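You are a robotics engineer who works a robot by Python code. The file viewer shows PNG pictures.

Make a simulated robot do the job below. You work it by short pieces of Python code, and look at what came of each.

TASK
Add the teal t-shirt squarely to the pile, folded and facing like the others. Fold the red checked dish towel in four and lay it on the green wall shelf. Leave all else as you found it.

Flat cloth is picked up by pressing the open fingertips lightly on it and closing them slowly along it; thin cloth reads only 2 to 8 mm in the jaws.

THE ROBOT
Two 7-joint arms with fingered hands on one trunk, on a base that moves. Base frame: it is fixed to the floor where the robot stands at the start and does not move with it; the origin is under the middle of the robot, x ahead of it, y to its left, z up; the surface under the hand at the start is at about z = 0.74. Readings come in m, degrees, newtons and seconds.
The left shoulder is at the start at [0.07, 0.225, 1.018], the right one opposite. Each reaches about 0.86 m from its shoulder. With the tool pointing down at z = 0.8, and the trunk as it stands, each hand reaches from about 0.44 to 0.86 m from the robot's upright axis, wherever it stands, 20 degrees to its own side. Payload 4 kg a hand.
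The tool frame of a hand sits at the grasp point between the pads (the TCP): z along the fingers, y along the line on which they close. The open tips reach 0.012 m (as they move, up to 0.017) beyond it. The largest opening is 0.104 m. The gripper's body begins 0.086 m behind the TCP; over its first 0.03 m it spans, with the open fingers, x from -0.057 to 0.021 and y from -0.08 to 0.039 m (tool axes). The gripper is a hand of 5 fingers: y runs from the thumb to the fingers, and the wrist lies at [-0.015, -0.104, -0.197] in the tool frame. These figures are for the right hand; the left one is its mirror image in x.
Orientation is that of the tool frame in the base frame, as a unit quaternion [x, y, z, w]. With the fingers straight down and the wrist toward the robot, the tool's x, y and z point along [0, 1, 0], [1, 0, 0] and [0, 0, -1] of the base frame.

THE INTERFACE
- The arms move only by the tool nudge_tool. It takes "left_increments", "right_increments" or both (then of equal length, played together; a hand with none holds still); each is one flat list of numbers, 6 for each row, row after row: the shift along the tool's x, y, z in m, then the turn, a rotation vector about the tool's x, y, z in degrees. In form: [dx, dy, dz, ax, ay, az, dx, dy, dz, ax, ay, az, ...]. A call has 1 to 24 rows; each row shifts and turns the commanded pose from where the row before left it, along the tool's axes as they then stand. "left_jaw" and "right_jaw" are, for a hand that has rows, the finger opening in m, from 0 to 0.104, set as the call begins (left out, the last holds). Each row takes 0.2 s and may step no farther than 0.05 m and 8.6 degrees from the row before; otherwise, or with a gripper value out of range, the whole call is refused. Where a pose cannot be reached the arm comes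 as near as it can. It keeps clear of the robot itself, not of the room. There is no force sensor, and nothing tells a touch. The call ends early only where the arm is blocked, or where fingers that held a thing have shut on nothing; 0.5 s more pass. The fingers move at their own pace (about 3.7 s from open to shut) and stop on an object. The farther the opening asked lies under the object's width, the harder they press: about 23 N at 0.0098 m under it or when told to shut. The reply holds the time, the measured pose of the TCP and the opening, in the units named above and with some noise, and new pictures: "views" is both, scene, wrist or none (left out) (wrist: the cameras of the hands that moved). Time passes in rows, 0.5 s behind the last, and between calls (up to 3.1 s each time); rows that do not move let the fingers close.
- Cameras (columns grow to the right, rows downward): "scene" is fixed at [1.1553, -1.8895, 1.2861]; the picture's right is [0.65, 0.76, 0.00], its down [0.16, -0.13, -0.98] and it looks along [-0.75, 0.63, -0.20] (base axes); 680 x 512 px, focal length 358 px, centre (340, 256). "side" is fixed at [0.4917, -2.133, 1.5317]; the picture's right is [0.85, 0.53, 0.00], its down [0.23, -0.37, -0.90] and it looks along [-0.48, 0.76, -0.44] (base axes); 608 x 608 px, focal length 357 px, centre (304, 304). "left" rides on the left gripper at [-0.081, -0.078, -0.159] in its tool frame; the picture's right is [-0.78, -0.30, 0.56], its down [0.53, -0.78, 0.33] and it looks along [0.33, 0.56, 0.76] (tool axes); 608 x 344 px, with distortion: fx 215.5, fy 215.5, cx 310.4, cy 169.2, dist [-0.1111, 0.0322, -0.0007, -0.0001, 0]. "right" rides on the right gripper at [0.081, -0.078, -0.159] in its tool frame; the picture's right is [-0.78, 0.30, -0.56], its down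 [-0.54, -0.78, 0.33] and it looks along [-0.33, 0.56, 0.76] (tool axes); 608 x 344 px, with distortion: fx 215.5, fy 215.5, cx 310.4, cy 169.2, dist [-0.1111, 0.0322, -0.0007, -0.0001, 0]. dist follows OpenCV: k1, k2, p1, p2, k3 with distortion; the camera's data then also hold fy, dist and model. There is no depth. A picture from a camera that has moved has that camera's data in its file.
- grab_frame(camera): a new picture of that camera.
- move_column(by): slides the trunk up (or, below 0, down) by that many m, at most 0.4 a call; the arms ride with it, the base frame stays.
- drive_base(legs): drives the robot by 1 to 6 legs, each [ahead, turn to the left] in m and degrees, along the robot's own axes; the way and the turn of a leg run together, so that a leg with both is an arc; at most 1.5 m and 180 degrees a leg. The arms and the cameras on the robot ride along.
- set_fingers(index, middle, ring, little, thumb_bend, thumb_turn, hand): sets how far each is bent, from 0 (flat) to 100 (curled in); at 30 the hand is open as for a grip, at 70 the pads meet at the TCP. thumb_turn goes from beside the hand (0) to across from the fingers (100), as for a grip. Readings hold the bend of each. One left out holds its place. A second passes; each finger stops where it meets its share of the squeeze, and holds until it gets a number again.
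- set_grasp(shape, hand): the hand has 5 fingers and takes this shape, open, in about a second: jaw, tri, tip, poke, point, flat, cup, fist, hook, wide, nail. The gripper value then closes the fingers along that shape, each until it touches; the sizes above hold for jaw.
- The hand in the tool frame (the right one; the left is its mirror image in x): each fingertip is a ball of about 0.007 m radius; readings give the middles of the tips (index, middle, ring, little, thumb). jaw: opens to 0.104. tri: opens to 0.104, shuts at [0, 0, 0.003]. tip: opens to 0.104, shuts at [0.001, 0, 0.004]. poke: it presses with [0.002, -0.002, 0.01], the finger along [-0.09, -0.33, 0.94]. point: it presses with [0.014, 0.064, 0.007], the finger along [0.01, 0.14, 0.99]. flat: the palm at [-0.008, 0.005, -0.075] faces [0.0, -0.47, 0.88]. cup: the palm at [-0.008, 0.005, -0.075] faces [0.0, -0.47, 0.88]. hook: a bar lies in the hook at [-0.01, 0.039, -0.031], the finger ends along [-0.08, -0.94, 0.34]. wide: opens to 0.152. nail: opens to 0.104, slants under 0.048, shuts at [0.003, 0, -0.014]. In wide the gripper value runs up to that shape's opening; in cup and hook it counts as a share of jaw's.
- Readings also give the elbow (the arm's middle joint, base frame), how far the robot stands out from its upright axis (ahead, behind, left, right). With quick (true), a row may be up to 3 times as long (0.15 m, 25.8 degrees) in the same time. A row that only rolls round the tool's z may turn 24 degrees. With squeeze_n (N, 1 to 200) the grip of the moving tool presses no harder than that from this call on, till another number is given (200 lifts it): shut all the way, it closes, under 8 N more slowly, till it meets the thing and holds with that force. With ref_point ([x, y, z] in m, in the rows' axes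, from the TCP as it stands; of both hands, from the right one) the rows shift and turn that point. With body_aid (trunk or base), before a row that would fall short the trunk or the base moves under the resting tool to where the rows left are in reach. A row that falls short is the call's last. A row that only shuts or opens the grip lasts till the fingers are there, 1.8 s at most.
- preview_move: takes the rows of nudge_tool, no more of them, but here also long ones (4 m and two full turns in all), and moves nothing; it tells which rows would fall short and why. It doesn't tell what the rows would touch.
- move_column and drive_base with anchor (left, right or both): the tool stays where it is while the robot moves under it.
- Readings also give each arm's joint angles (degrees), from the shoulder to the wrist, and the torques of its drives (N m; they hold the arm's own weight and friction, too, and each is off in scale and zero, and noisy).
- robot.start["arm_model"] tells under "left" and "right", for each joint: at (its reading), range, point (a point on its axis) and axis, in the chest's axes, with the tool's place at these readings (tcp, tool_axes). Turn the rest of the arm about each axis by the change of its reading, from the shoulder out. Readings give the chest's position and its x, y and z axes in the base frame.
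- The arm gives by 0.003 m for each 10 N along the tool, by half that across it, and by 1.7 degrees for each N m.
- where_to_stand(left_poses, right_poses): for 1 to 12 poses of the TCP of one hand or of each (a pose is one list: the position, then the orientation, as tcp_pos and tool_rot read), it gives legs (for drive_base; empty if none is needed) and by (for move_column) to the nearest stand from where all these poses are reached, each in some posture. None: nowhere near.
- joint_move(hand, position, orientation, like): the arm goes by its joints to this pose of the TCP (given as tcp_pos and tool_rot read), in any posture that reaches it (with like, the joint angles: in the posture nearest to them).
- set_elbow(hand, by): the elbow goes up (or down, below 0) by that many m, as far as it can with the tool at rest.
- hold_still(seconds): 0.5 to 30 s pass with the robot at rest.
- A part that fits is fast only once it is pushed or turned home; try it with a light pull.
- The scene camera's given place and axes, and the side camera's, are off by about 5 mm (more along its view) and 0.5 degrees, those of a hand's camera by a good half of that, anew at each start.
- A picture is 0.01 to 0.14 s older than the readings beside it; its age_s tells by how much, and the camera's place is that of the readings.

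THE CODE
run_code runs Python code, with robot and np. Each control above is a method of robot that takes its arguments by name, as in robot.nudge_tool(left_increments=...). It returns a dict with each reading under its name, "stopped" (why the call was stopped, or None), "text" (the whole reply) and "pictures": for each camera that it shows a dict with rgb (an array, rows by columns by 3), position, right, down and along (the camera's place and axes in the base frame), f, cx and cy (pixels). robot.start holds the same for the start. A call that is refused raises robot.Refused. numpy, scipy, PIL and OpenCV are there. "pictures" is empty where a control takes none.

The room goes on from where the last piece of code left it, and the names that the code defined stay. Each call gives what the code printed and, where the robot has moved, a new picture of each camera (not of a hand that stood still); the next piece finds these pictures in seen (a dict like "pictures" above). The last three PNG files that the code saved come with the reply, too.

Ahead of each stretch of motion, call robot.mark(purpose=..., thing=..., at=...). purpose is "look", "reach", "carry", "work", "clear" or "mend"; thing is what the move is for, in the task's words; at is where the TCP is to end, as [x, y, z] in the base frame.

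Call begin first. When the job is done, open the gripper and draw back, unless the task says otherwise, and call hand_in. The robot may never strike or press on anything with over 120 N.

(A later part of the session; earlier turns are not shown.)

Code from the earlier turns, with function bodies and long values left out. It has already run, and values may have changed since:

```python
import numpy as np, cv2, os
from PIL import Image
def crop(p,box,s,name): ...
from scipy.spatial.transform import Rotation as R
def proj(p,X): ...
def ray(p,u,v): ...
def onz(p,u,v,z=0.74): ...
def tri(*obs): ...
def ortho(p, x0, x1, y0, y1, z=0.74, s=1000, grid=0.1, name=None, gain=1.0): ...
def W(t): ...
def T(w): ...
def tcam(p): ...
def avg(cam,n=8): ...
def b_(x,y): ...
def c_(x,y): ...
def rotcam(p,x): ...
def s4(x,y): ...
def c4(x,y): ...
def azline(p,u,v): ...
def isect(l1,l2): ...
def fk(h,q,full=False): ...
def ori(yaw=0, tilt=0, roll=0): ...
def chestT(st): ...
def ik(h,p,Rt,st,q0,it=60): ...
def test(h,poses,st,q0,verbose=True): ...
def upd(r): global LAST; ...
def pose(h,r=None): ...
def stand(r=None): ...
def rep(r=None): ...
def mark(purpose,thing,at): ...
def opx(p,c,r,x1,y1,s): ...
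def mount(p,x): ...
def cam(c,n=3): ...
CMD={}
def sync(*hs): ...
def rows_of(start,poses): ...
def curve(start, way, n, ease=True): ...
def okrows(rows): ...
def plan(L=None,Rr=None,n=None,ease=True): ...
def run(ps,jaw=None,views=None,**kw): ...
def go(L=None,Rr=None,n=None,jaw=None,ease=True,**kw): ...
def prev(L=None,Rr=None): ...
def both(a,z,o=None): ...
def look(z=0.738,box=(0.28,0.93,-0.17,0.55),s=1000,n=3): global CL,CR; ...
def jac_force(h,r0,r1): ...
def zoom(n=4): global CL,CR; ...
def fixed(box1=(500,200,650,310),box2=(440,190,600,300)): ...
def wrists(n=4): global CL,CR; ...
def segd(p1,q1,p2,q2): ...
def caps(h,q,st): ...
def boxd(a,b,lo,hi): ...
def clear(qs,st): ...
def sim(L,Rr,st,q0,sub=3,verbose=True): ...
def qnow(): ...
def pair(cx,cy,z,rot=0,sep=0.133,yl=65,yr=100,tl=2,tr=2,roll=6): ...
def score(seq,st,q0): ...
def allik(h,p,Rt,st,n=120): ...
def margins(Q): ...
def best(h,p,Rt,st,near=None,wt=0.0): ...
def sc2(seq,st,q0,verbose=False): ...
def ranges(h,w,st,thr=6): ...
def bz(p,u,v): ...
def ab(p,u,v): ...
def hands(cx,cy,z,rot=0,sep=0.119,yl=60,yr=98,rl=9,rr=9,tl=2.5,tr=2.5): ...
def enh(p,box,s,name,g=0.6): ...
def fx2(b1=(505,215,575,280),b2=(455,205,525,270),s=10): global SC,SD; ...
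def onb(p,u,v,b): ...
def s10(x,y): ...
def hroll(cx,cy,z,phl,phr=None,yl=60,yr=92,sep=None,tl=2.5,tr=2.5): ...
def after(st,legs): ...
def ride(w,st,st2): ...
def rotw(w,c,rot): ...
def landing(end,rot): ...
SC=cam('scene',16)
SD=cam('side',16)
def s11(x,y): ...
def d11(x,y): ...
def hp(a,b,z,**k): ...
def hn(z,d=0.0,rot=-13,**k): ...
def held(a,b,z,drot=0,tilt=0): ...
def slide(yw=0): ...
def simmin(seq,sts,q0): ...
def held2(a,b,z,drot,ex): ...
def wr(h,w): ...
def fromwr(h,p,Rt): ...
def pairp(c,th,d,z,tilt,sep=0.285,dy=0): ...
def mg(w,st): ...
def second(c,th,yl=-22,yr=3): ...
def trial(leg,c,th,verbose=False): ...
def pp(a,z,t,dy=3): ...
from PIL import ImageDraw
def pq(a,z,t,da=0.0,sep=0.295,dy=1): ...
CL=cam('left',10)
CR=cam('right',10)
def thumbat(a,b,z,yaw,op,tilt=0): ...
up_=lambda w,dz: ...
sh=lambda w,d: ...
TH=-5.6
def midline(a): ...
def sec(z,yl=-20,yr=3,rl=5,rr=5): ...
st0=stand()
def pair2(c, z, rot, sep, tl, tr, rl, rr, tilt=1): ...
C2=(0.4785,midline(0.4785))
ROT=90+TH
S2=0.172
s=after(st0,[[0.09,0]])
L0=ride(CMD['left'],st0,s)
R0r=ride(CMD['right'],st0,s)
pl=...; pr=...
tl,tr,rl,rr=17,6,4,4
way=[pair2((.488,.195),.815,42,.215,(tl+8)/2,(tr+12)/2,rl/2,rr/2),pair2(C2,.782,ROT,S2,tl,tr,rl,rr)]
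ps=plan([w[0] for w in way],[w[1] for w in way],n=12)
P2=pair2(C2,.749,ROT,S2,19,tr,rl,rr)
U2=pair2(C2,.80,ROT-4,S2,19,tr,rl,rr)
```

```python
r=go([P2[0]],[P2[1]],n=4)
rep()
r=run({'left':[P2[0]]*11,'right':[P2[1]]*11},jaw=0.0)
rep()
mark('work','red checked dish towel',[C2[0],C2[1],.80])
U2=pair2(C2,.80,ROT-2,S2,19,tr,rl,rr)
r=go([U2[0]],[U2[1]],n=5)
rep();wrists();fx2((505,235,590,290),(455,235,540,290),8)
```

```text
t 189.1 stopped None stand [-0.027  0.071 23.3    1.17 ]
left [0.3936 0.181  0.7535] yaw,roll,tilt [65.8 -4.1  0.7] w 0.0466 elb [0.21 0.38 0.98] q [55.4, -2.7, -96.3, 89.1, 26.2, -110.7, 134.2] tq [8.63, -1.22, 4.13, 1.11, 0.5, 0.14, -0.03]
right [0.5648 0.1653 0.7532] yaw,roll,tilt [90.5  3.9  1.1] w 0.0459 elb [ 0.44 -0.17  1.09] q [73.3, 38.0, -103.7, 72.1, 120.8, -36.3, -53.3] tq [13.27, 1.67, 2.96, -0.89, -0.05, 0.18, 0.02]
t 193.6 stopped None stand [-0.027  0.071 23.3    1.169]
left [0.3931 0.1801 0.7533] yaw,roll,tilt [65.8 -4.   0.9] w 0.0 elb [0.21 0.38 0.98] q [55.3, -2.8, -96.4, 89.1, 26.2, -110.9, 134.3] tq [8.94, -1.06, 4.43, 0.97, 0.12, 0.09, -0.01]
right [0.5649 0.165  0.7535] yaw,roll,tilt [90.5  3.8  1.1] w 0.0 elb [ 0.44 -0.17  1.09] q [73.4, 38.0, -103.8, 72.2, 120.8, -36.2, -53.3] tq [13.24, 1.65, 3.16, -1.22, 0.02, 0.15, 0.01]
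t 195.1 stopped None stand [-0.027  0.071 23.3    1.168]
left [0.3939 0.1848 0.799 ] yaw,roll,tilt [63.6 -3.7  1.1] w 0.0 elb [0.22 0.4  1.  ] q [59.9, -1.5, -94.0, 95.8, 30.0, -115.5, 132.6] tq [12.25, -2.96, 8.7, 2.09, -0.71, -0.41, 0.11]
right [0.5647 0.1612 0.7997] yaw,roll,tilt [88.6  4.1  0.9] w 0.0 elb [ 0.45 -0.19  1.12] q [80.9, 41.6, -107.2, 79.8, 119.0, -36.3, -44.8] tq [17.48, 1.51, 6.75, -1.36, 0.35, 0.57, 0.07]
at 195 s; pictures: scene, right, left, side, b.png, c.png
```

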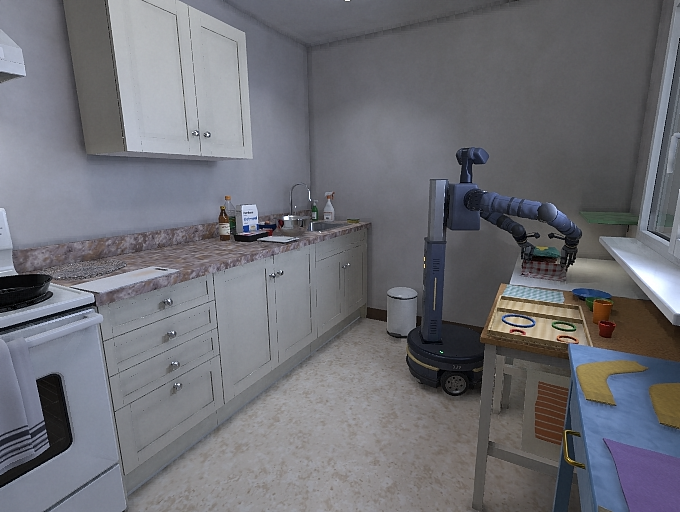

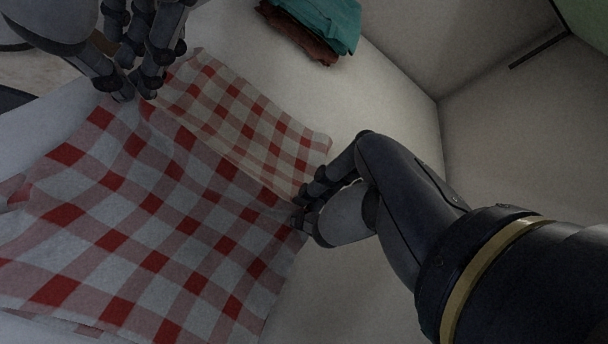

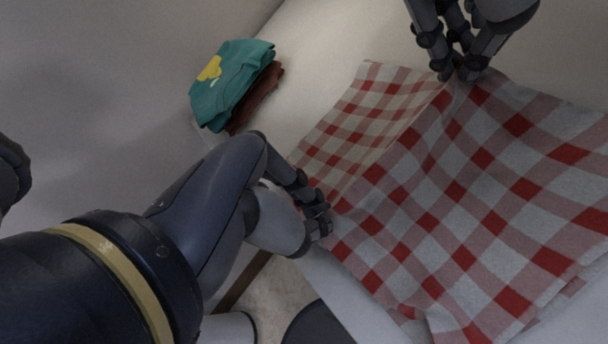

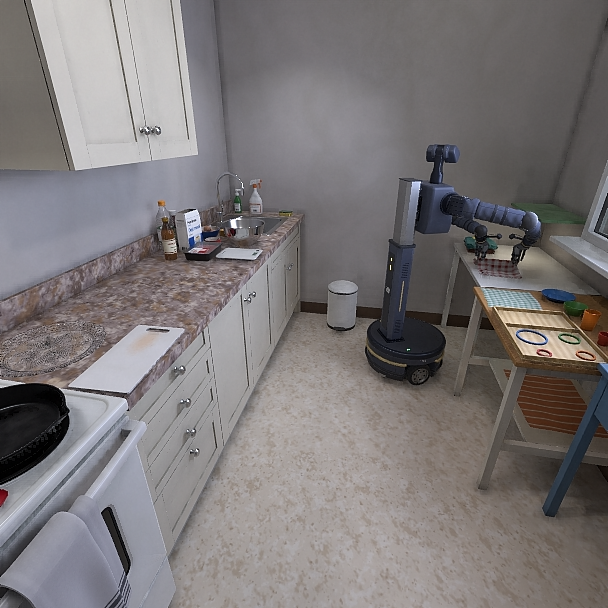

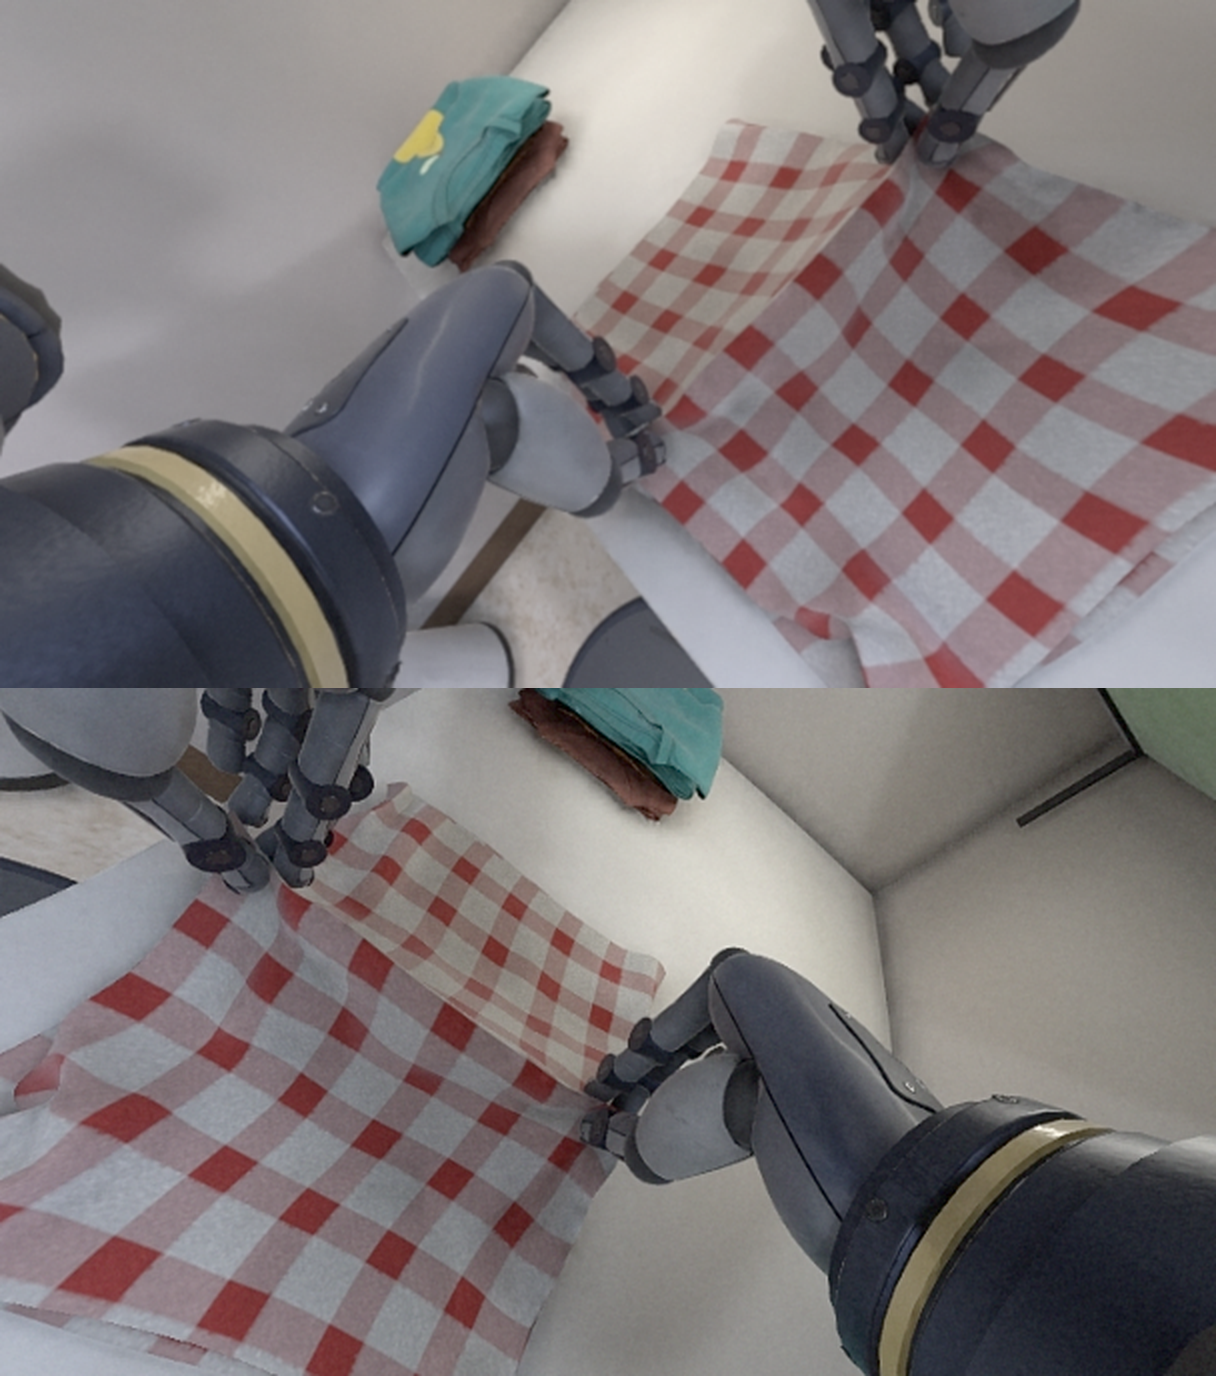

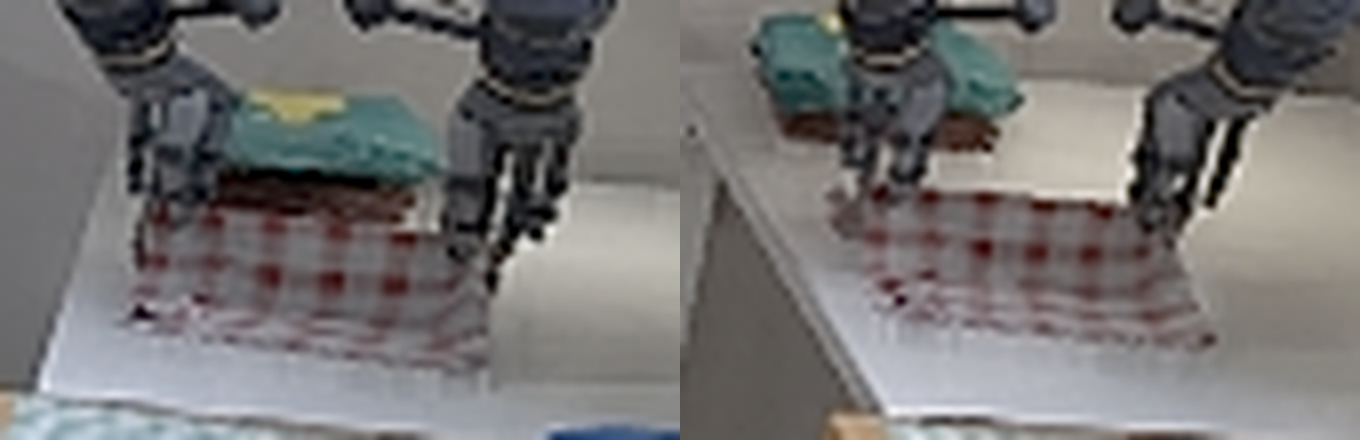

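```python
G2=pair2((0,0),0,0,S2,19,tr,rl,rr)
def rig(a,b,z,rot=0,tilt=0):
    M=R.from_euler('z',rot,degrees=True).as_matrix()@R.from_euler('y',-tilt,degrees=True).as_matrix()
    return tuple((np.array([a,b,z])+M@g[0],M@g[1]) for g in G2)
st=stand()
way=[rig(.472,.185,.885,68,0),rig(.465,.215,.97,38,2),rig(.458,.258,1.06,0,8)]
ps=plan([w[0] for w in way],[w[1] for w in way],n=18)
q1=sim(ps['left'][1::2],ps['right'][1::2],st,qnow())
prev(ps['left'],ps['right'])
for dz in(0.2,):
  s2=after(st,[[0.22,0]]);s2[3]+=dz
  w0=tuple(ride(x,st,s2) for x in way[-1]);print(np.round(s2,3),w0[0][0].round(3),w0[1][0].round(3))
  lay=[rig(.69,.345,1.215,0,12),rig(.77,.345,1.135,0,20),rig(.835,.345,1.078,0,22)]
  pl=curve(w0[0],[w[0] for w in lay],8);pr=curve(w0[1],[w[1] for w in lay],8)
  sim([w0[0]]+pl,[w0[1]]+pr,s2,q1)
```

```text
l e0.000/0 m15(j6) el[0.26 0.41 1.13] | r e0.000/0 m37(j3) el[ 0.44 -0.21  1.15] |  ((np.float64(0.073), 'rwrist-shelf'), (np.float64(0.027), 'cam-cam'))
   l e0.000/0 m22(j6) el[0.25 0.43 1.19] | r e0.000/0 m36(j3) el[ 0.43 -0.23  1.17] |  ((np.float64(0.061), 'rhand-shelf'), (np.float64(0.027), 'cam-cam'))
   l e0.000/0 m27(j6) el[0.23 0.47 1.22] | r e0.000/0 m37(j3) el[ 0.43 -0.24  1.19] |  ((np.float64(0.054), 'rhand-shelf'), (np.float64(0.027), 'cam-cam'))
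   l e0.000/0 m24(j4) el[0.2  0.51 1.24] | r e0.000/0 m32(j4) el[ 0.42 -0.25  1.2 ] |  ((np.float64(0.065), 'rhand-shelf'), (np.float64(0.026), 'cam-cam'))
   l e0.000/0 m23(j4) el[0.16 0.54 1.26] | r e0.000/0 m25(j4) el[ 0.42 -0.26  1.22] |  ((np.float64(0.085), 'rhand-shelf'), (np.float64(0.027), 'cam-cam'))
   l e0.000/0 m24(j4) el[0.13 0.56 1.27] | r e0.000/0 m19(j4) el[ 0.42 -0.24  1.23] |  ((np.float64(0.104), 'rhand-shelf'), (np.float64(0.028), 'cam-cam'))
   l e0.000/0 m27(j4) el[0.11 0.58 1.27] | r e0.000/0 m17(j4) el[ 0.43 -0.22  1.25] |  ((np.float64(0.112), 'lupper-wall'), (np.float64(0.028), 'cam-cam'))
   l e0.000/0 m32(j4) el[0.09 0.58 1.27] | r e0.000/0 m16(j4) el[ 0.43 -0.18  1.27] |  ((np.float64(0.106), 'lupper-wall'), (np.float64(0.028), 'cam-cam'))
   l e0.000/0 m36(j4) el[0.09 0.59 1.27] | r e0.000/0 m17(j4) el[ 0.42 -0.15  1.31] |  ((np.float64(0.103), 'lupper-wall'), (np.float64(0.028), 'cam-cam'))
every row is in reach
[ 0.175  0.158 23.3    1.368] [0.66  0.431 1.26 ] [0.66  0.259 1.26 ]
   l e0.000/0 m36(j4) el[0.29 0.67 1.47] | r e0.000/0 m17(j4) el[ 0.62 -0.07  1.52] |  ((np.float64(0.016), 'lupper-wall'), (np.float64(0.028), 'cam-cam'))
   l e0.000/0 m37(j3) el[0.3  0.67 1.46] | r e0.000/0 m17(j4) el[ 0.63 -0.06  1.5 ] |  ((np.float64(0.017), 'lupper-wall'), (np.float64(0.028), 'cam-cam'))
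   l e0.000/0 m37(j3) el[0.31 0.67 1.45] | r e0.000/0 m18(j4) el[ 0.64 -0.06  1.48] |  ((np.float64(0.018), 'lupper-wall'), (np.float64(0.028), 'cam-cam'))
   l e0.000/0 m37(j3) el[0.33 0.67 1.43] | r e0.000/0 m20(j4) el[ 0.65 -0.07  1.44] |  ((np.float64(0.023), 'lupper-wall'), (np.float64(0.028), 'cam-cam'))
   l e0.000/0 m37(j3) el[0.34 0.66 1.4 ] | r e0.000/0 m24(j4) el[ 0.65 -0.07  1.41] |  ((np.float64(0.031), 'lupper-wall'), (np.float64(0.028), 'cam-cam'))
   l e0.000/0 m39(j3) el[0.36 0.65 1.38] | r e0.000/0 m29(j4) el[ 0.65 -0.07  1.38] |  ((np.float64(0.042), 'lupper-wall'), (np.float64(0.028), 'cam-cam'))
   l e0.000/0 m38(j3) el[0.38 0.63 1.36] | r e0.000/0 m34(j6) el[ 0.65 -0.07  1.36] |  ((np.float64(0.054), 'rhand-shelf'), (np.float64(0.028), 'cam-cam'))
   l e0.000/0 m37(j3) el[0.4  0.61 1.35] | r e0.000/0 m37(j3) el[ 0.65 -0.07  1.35] |  ((np.float64(0.034), 'rhand-shelf'), (np.float64(0.028), 'cam-cam'))
   l e0.000/0 m36(j3) el[0.41 0.6  1.34] | r e0.000/0 m37(j3) el[ 0.65 -0.07  1.34] |  ((np.float64(0.019), 'rhand-shelf'), (np.float64(0.028), 'cam-cam'))
at 195 s; pictures: scene, side
```

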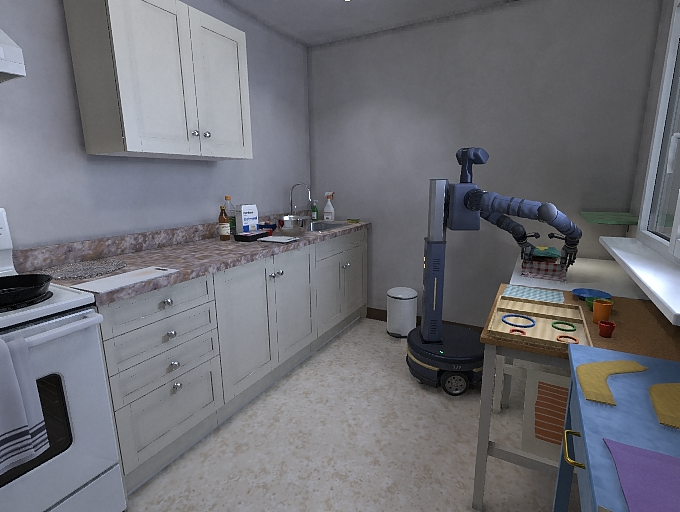

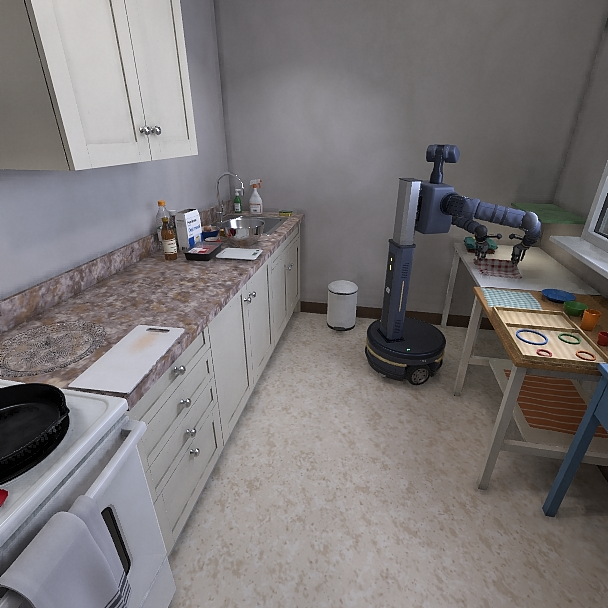

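```python
way=[rig(.472,.185,.885,70,0),rig(.472,.215,.97,42,2),rig(.485,.275,1.06,6,6)]
mark('work','red checked dish towel',[.485,.275,1.06])
ps=plan([w[0] for w in way],[w[1] for w in way],n=20)
print(simmin(list(zip(ps['left'],ps['right'])),[stand()]*30,qnow()))
r=run(ps)
rep();wrists();fx2((500,170,620,280),(450,165,570,275),6)
```

```text
(0.0, 12, {'cam-cam': 0.026})
t 199.5 stopped None stand [-0.027  0.071 23.3    1.168]
left [0.4764 0.3607 1.0597] yaw,roll,tilt [-13.2  -2.    6.8] w 0.0 elb [0.11 0.59 1.21] q [98.5, 40.6, -87.9, 103.9, 77.6, -56.6, 33.1] tq [15.06, 0.75, 11.03, -1.42, -1.26, 0.44, -0.01]
right [0.4954 0.1902 1.06  ] yaw,roll,tilt [12.5  3.5  6.8] w 0.0 elb [ 0.42 -0.16  1.32] q [122.5, 33.8, -112.0, 120.4, 66.8, -76.4, 102.7] tq [13.99, -0.01, 5.28, -4.08, -0.58, -0.58, -0.05]
at 200 s; pictures: scene, right, left, side, b.png, c.png
```

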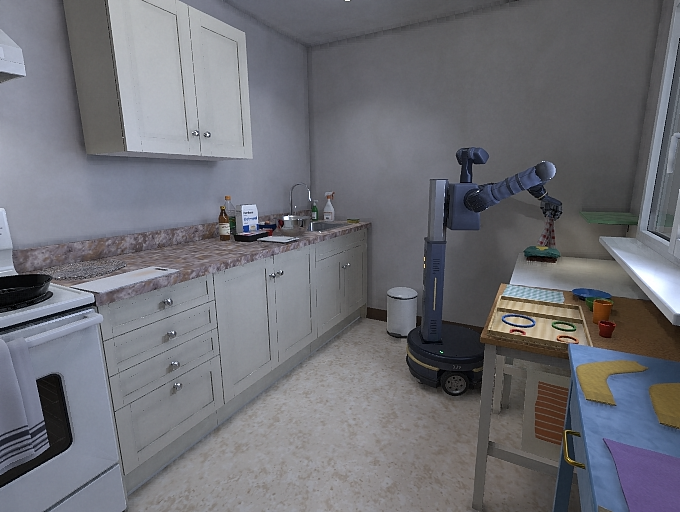

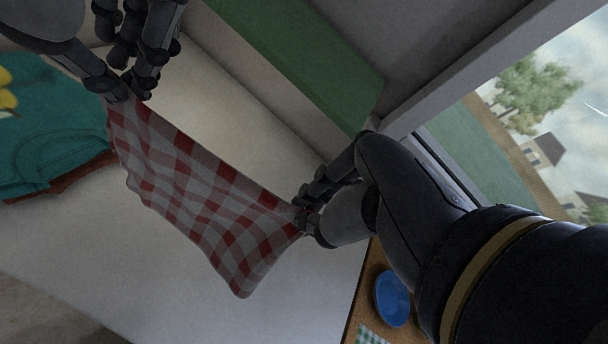

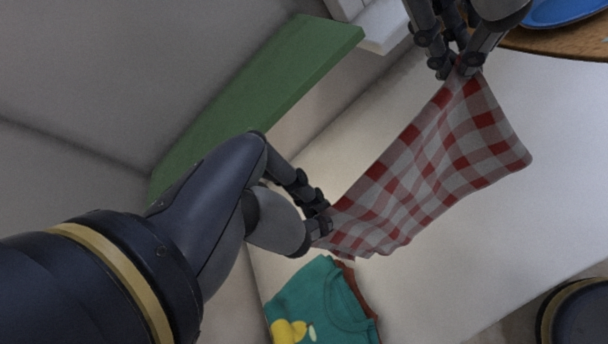

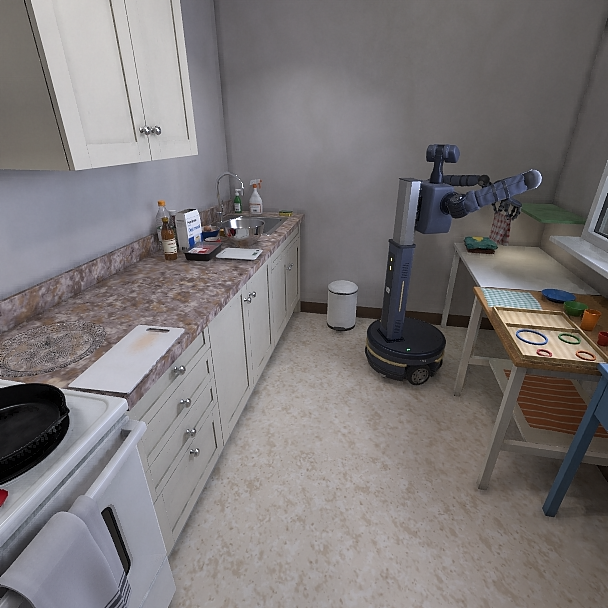

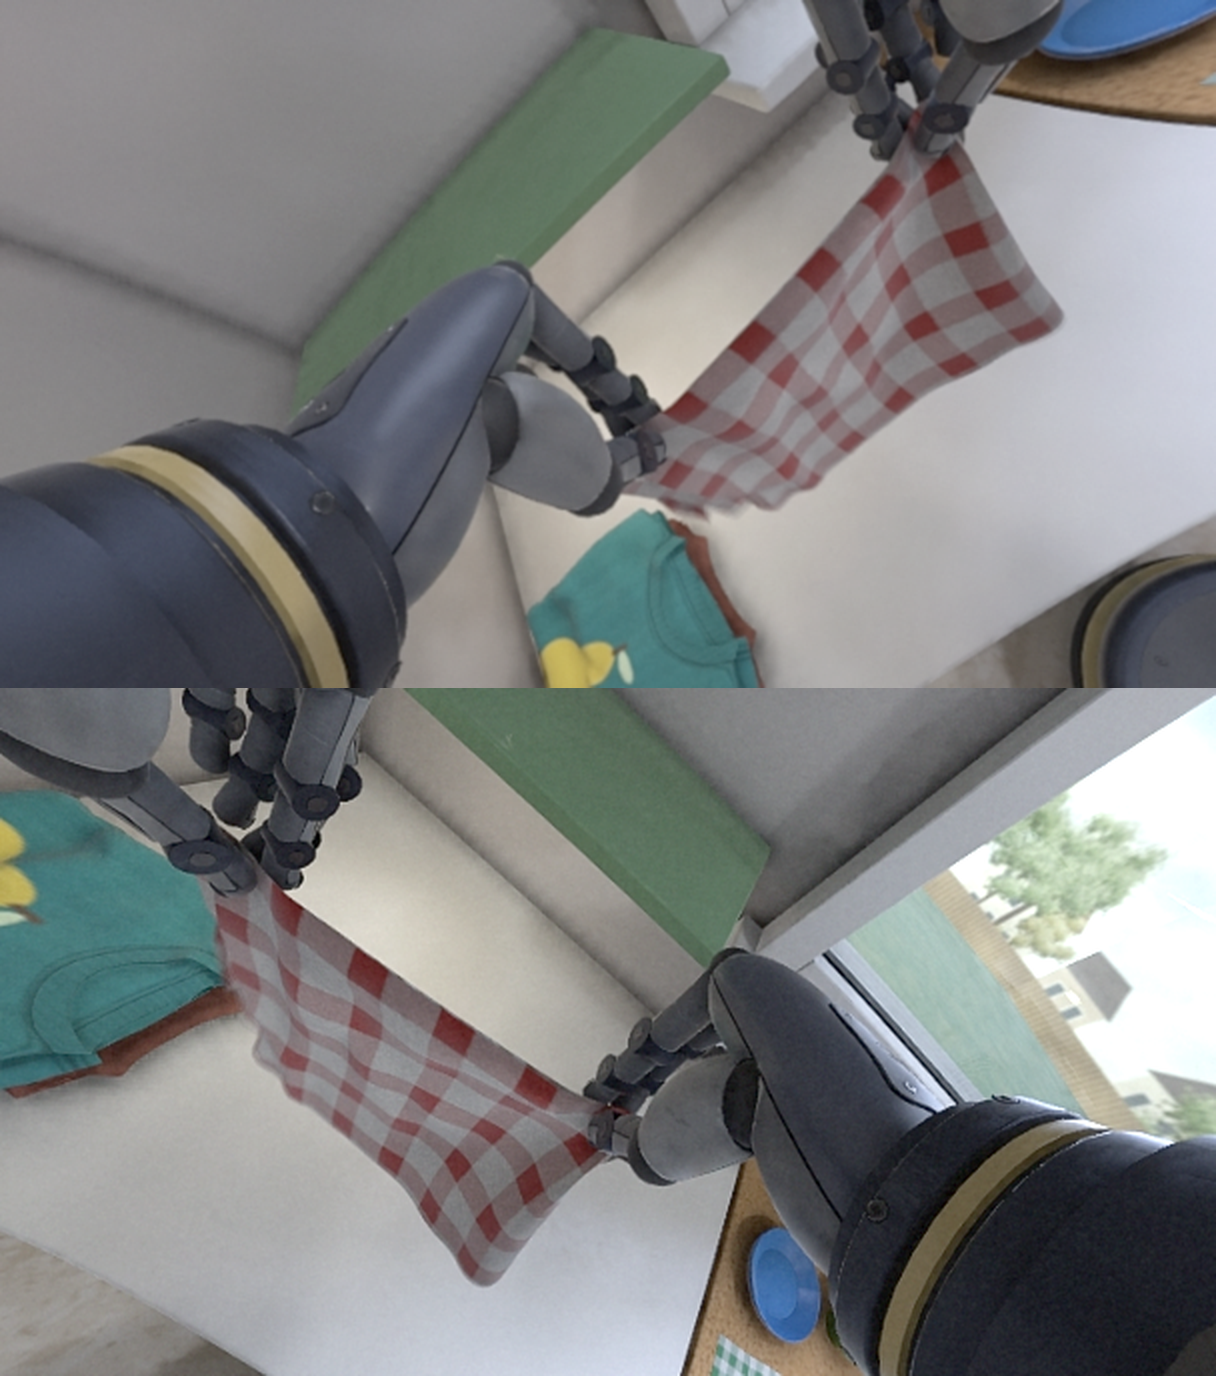

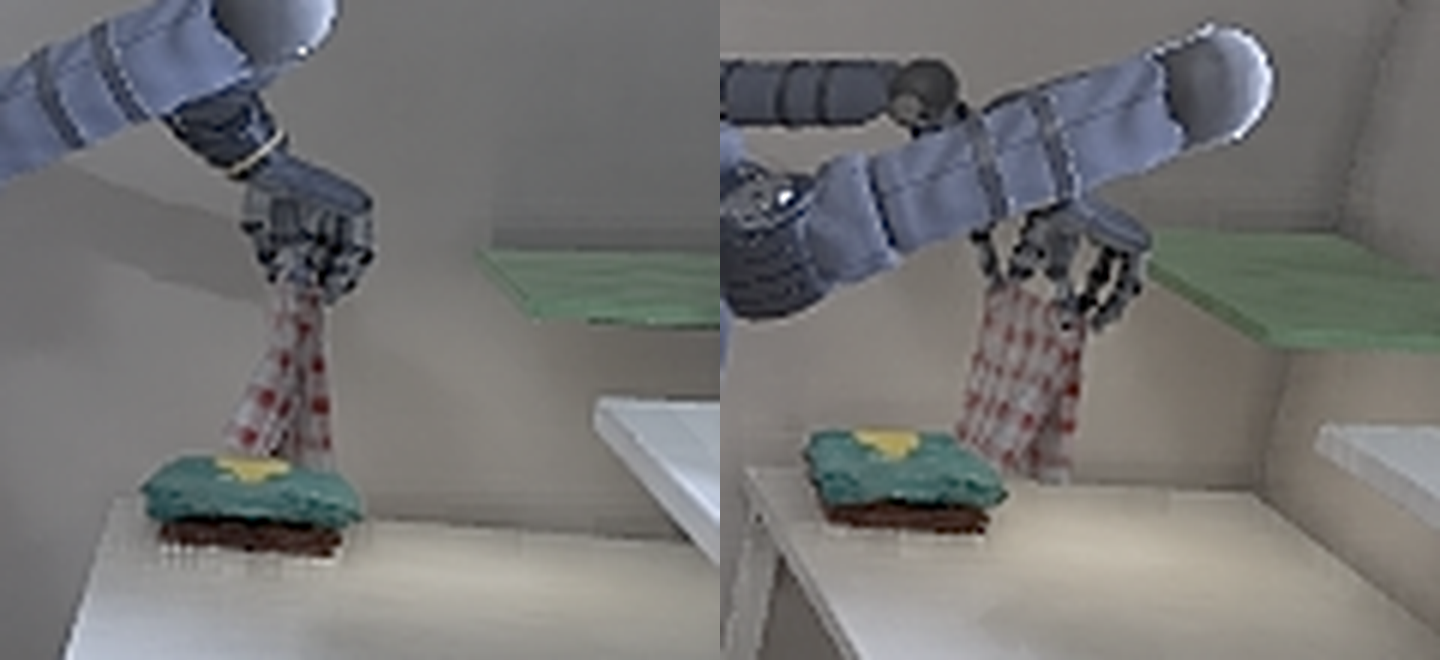

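```python
print('near half corner',tri((CL,1060/2,322/2),(CR,485/2,(1283-688)/2)))
print('near half left',tri((CL,765/2,508/2),(CR,256/2,(1056-688)/2)))
print('far half corner',tri((SC,500+330/6,170+468/6),(SD,450+(1068-720)/6,165+484/6)))
print('shelf back right',tri((CL,598/2,28/2),(CR,770/2,(852-688)/2)))
print('shelf front right',tri((CL,724/2,57/2),(SD,450+(1272-720)/6,165+338/6)))
for u,v in((620,150),(540,235),(680,95)):print(onz(CL,u/2,v/2,1.057).round(3))
for u,v in((480,122),(380,235),(302,345)):print('back',onz(CL,u/2,v/2,1.057).round(3))
st=stand();q0=qnow()
for leg in([0.22,-4],[0.21,-5]):
  s2=after(st,[leg]);s2[3]+=0.135
  w0=tuple(ride(CMD[h],st,s2) for h in('left','right'));print(np.round(s2,3),w0[0][0].round(3),w0[1][0].round(3))
  lay=[rig(.775,.33,1.135,1,16),rig(.845,.335,1.078,0,22)]
  pl=curve(w0[0],[w[0] for w in lay],4);pr=curve(w0[1],[w[1] for w in lay],4)
  sim([w0[0]]+pl,[w0[1]]+pr,s2,q0)
```

```text
near half corner (array([0.4267, 0.1557, 0.9122]), [0.0017, 0.0017])
near half left (array([0.4572, 0.3625, 0.8898]), [0.0011, 0.0011])
far half corner (array([0.5232, 0.1724, 0.8865]), [0.0006, 0.0006])
shelf back right (array([0.8541, 0.1773, 1.0705]), [0.003, 0.003])
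shelf front right (array([0.6686, 0.1613, 1.0454]), [0.0009, 0.0009])
[0.653 0.267 1.057]
[0.648 0.349 1.057]
[0.65  0.211 1.057]
back [0.973 0.335 1.057]
back [0.972 0.538 1.057]
back [0.92  0.714 1.057]
[ 0.178  0.151 19.3    1.303] [0.7   0.405 1.195] [0.706 0.233 1.195]
   l e0.000/0 m41(j4) el[0.35 0.66 1.34] | r e0.000/0 m24(j4) el[ 0.61 -0.11  1.44] |  ((np.float64(0.028), 'lupper-wall'), (np.float64(0.028), 'cam-cam'))
   l e0.000/0 m44(j4) el[0.36 0.66 1.33] | r e0.000/0 m27(j4) el[ 0.62 -0.11  1.42] |  ((np.float64(0.031), 'lupper-wall'), (np.float64(0.028), 'cam-cam'))
   l e0.000/0 m51(j4) el[0.37 0.65 1.3 ] | r e0.000/0 m31(j4) el[ 0.63 -0.1   1.38] |  ((np.float64(0.041), 'lupper-wall'), (np.float64(0.028), 'cam-cam'))
   l e0.000/0 m55(j2) el[0.39 0.63 1.28] | r e0.000/0 m36(j3) el[ 0.64 -0.09  1.34] |  ((np.float64(0.044), 'rhand-shelf'), (np.float64(0.028), 'cam-cam'))
   l e0.000/0 m51(j2) el[0.41 0.61 1.26] | r e0.000/0 m37(j3) el[ 0.65 -0.08  1.32] |  ((np.float64(0.019), 'rhand-shelf'), (np.float64(0.028), 'cam-cam'))
[ 0.169  0.146 18.3    1.303] [0.696 0.39  1.195] [0.699 0.218 1.195]
   l e0.000/0 m41(j4) el[0.35 0.65 1.34] | r e0.000/0 m24(j4) el[ 0.59 -0.13  1.44] |  ((np.float64(0.036), 'lupper-wall'), (np.float64(0.028), 'cam-cam'))
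   l e0.000/0 m45(j4) el[0.35 0.65 1.33] | r e0.000/0 m28(j4) el[ 0.61 -0.11  1.42] |  ((np.float64(0.038), 'lupper-wall'), (np.float64(0.028), 'cam-cam'))
   l e0.000/0 m52(j4) el[0.37 0.64 1.3 ] | r e0.000/0 m34(j4) el[ 0.62 -0.1   1.38] |  ((np.float64(0.046), 'lupper-wall'), (np.float64(0.028), 'cam-cam'))
   l e0.000/0 m56(j2) el[0.39 0.62 1.28] | r e0.000/0 m36(j3) el[ 0.63 -0.09  1.34] |  ((np.float64(0.046), 'rhand-shelf'), (np.float64(0.028), 'cam-cam'))
   l e0.000/0 m51(j2) el[0.4  0.61 1.26] | r e0.000/0 m37(j3) el[ 0.63 -0.08  1.32] |  ((np.float64(0.019), 'rhand-shelf'), (np.float64(0.028), 'cam-cam'))
at 200 s; pictures: none, as the robot has not moved
```

```python
def ov(p,box,s,name=None):
    im=np.clip(255*(p['rgb']/255.)**0.6,0,255).astype(np.uint8);im=Image.fromarray(im).crop(box);im=im.resize((im.width*s,im.height*s),Image.LANCZOS);d=ImageDraw.Draw(im)
    def pt(P_,c):
        u,v=proj(p,np.array(P_,float));x=(u+.5-box[0])*s;y=(v+.5-box[1])*s;d.ellipse([x-1.5,y-1.5,x+1.5,y+1.5],fill=c)
    st=stand()
    for t in np.linspace(0,2*np.pi,60):pt((st[0]+.27*np.cos(t),st[1]+.27*np.sin(t),0.12),(255,0,0))
    for z in np.linspace(0,.7,15):pt((.34,-.14,z),(0,255,0))
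    return np.array(im)
Image.fromarray(np.hstack([ov(SC,(395,275,545,425),5),ov(SD,(355,275,505,425),5)])).save('a.png')
```

```text
at 200 s; pictures: a.png
```

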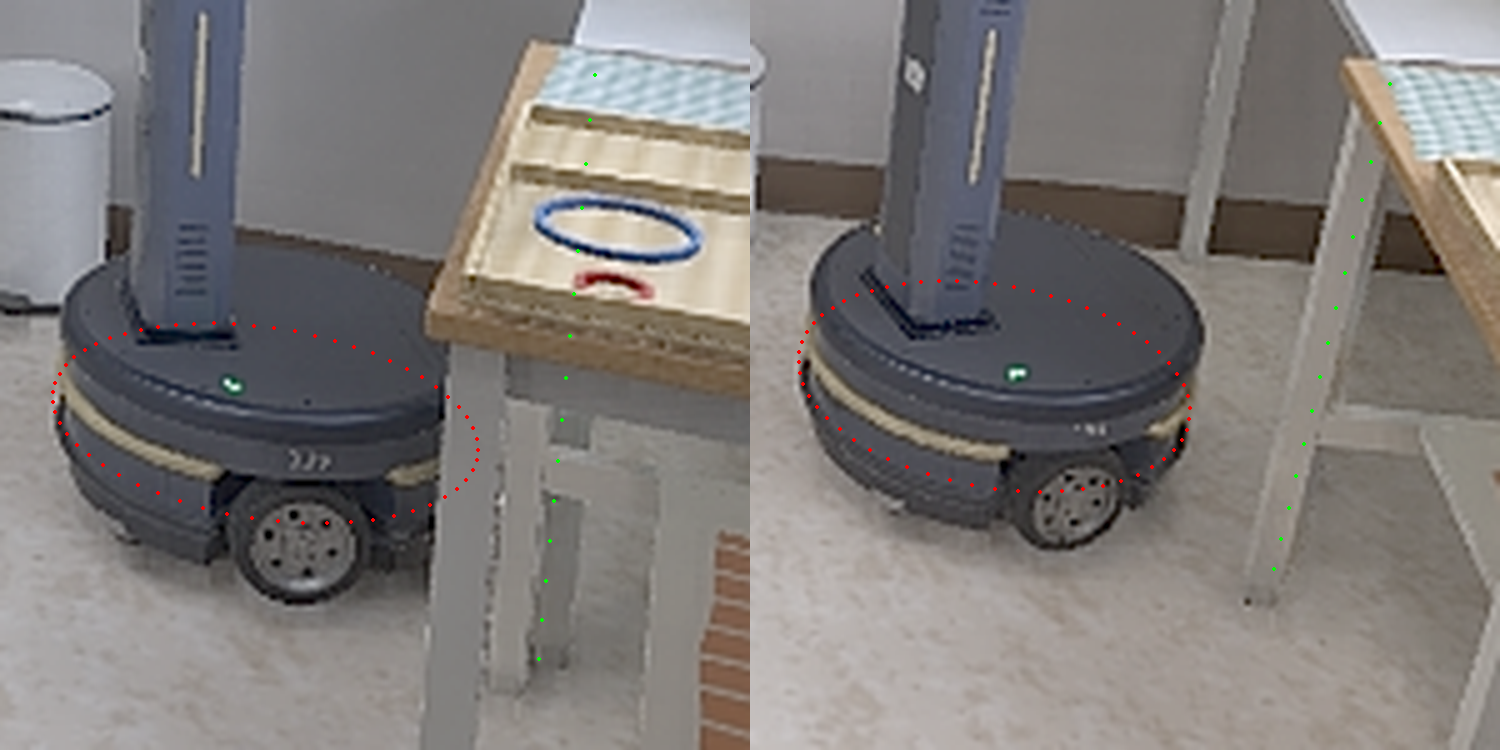

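```python
leg=[0.215,-3]
s2=after(st,[leg]);s2[3]+=0.13
w0=tuple(ride(CMD[h],st,s2) for h in('left','right'));print(np.round(s2,3),w0[0][0].round(3),w0[1][0].round(3))
lay=[rig(.765,.33,1.13,1,9),rig(.835,.33,1.076,0,10)]
pl=curve(w0[0],[w[0] for w in lay],4);pr=curve(w0[1],[w[1] for w in lay],4)
sim([w0[0]]+pl,[w0[1]]+pr,s2,q0)
mark('carry','red checked dish towel',[.835,.33,1.076])
r=upd(robot.move_column(by=0.13));sync();rep()
r=upd(robot.drive_base(legs=[leg]));sync();print(r['text'][-400:])
rep();print(clear(qnow(),stand()));wrists();fx2((540,150,660,260),(490,140,608,250),6)
```

```text
[ 0.172  0.151 20.3    1.298] [0.69  0.414 1.19 ] [0.699 0.242 1.19 ]
   l e0.000/0 m41(j4) el[0.33 0.66 1.34] | r e0.000/0 m24(j4) el[ 0.61 -0.11  1.44] |  ((np.float64(0.025), 'lupper-wall'), (np.float64(0.028), 'cam-cam'))
   l e0.000/0 m46(j4) el[0.35 0.66 1.32] | r e0.000/0 m28(j4) el[ 0.62 -0.1   1.41] |  ((np.float64(0.034), 'lupper-wall'), (np.float64(0.028), 'cam-cam'))
   l e0.000/0 m56(j4) el[0.37 0.64 1.3 ] | r e0.000/0 m33(j4) el[ 0.63 -0.1   1.38] |  ((np.float64(0.051), 'lupper-wall'), (np.float64(0.028), 'cam-cam'))
   l e0.000/0 m49(j2) el[0.4  0.61 1.29] | r e0.000/0 m37(j3) el[ 0.64 -0.1   1.35] |  ((np.float64(0.042), 'rhand-shelf'), (np.float64(0.028), 'cam-cam'))
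   l e0.000/0 m44(j2) el[0.42 0.59 1.27] | r e0.000/0 m37(j3) el[ 0.64 -0.09  1.33] |  ((np.float64(0.019), 'rhand-shelf'), (np.float64(0.028), 'cam-cam'))
t 202.5 stopped None stand [-0.027  0.071 23.3    1.3  ]
left [0.4768 0.3612 1.1876] yaw,roll,tilt [-13.1  -1.9   6.7] w 0.0 elb [0.11 0.59 1.34] q [98.7, 40.6, -88.6, 104.0, 77.5, -56.1, 33.4] tq [15.28, 0.22, 11.4, -1.47, -1.0, 0.36, -0.06]
right [0.4953 0.1906 1.1885] yaw,roll,tilt [12.6  3.4  6.8] w 0.0 elb [ 0.42 -0.16  1.45] q [122.5, 33.7, -112.3, 120.6, 66.6, -76.2, 103.0] tq [14.59, 0.41, 5.34, -4.07, -0.53, -0.75, -0.06]
33.7, -112.3, 120.5, 66.8, -76.2, 102.9]
right_joint torques: [14.12, -0.18, 5.25, -4.12, -0.53, -0.6, -0.06]
right_elbow: [0.605, 0.122, 1.447]
trunk travel left (down, up): [-0.795, 0.145]
robot x, y, heading: [0.1064, 0.207, 41.4]
stands out: [0.63, 0.27, 0.49, 0.47]
chest position: [0.111, 0.2091, 1.2996]
chest axes: [[0.7479, 0.6638, -0.0019], [-0.6638, 0.7479, 0.0001], [0.0014, 0.0012, 1.0]]
t 204.7 stopped None stand [ 0.174  0.155 20.4    1.3  ]
left [0.6927 0.4163 1.1881] yaw,roll,tilt [-16.1  -2.1   6.7] w 0.0 elb [0.34 0.67 1.34] q [98.8, 40.6, -88.5, 104.0, 77.5, -56.2, 33.4] tq [14.89, 0.56, 11.05, -1.6, -0.99, 0.47, -0.09]
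right [0.7024 0.2451 1.1887] yaw,roll,tilt [9.6 3.4 6.6] w 0.0 elb [ 0.61 -0.1   1.45] q [122.6, 33.7, -112.3, 120.5, 66.8, -76.2, 102.9] tq [14.12, -0.18, 5.25, -4.12, -0.53, -0.6, -0.06]
((np.float64(0.021), 'lupper-wall'), (np.float64(0.028), 'cam-cam'))
at 205 s; pictures: scene, right, left, side, b.png, c.png
```

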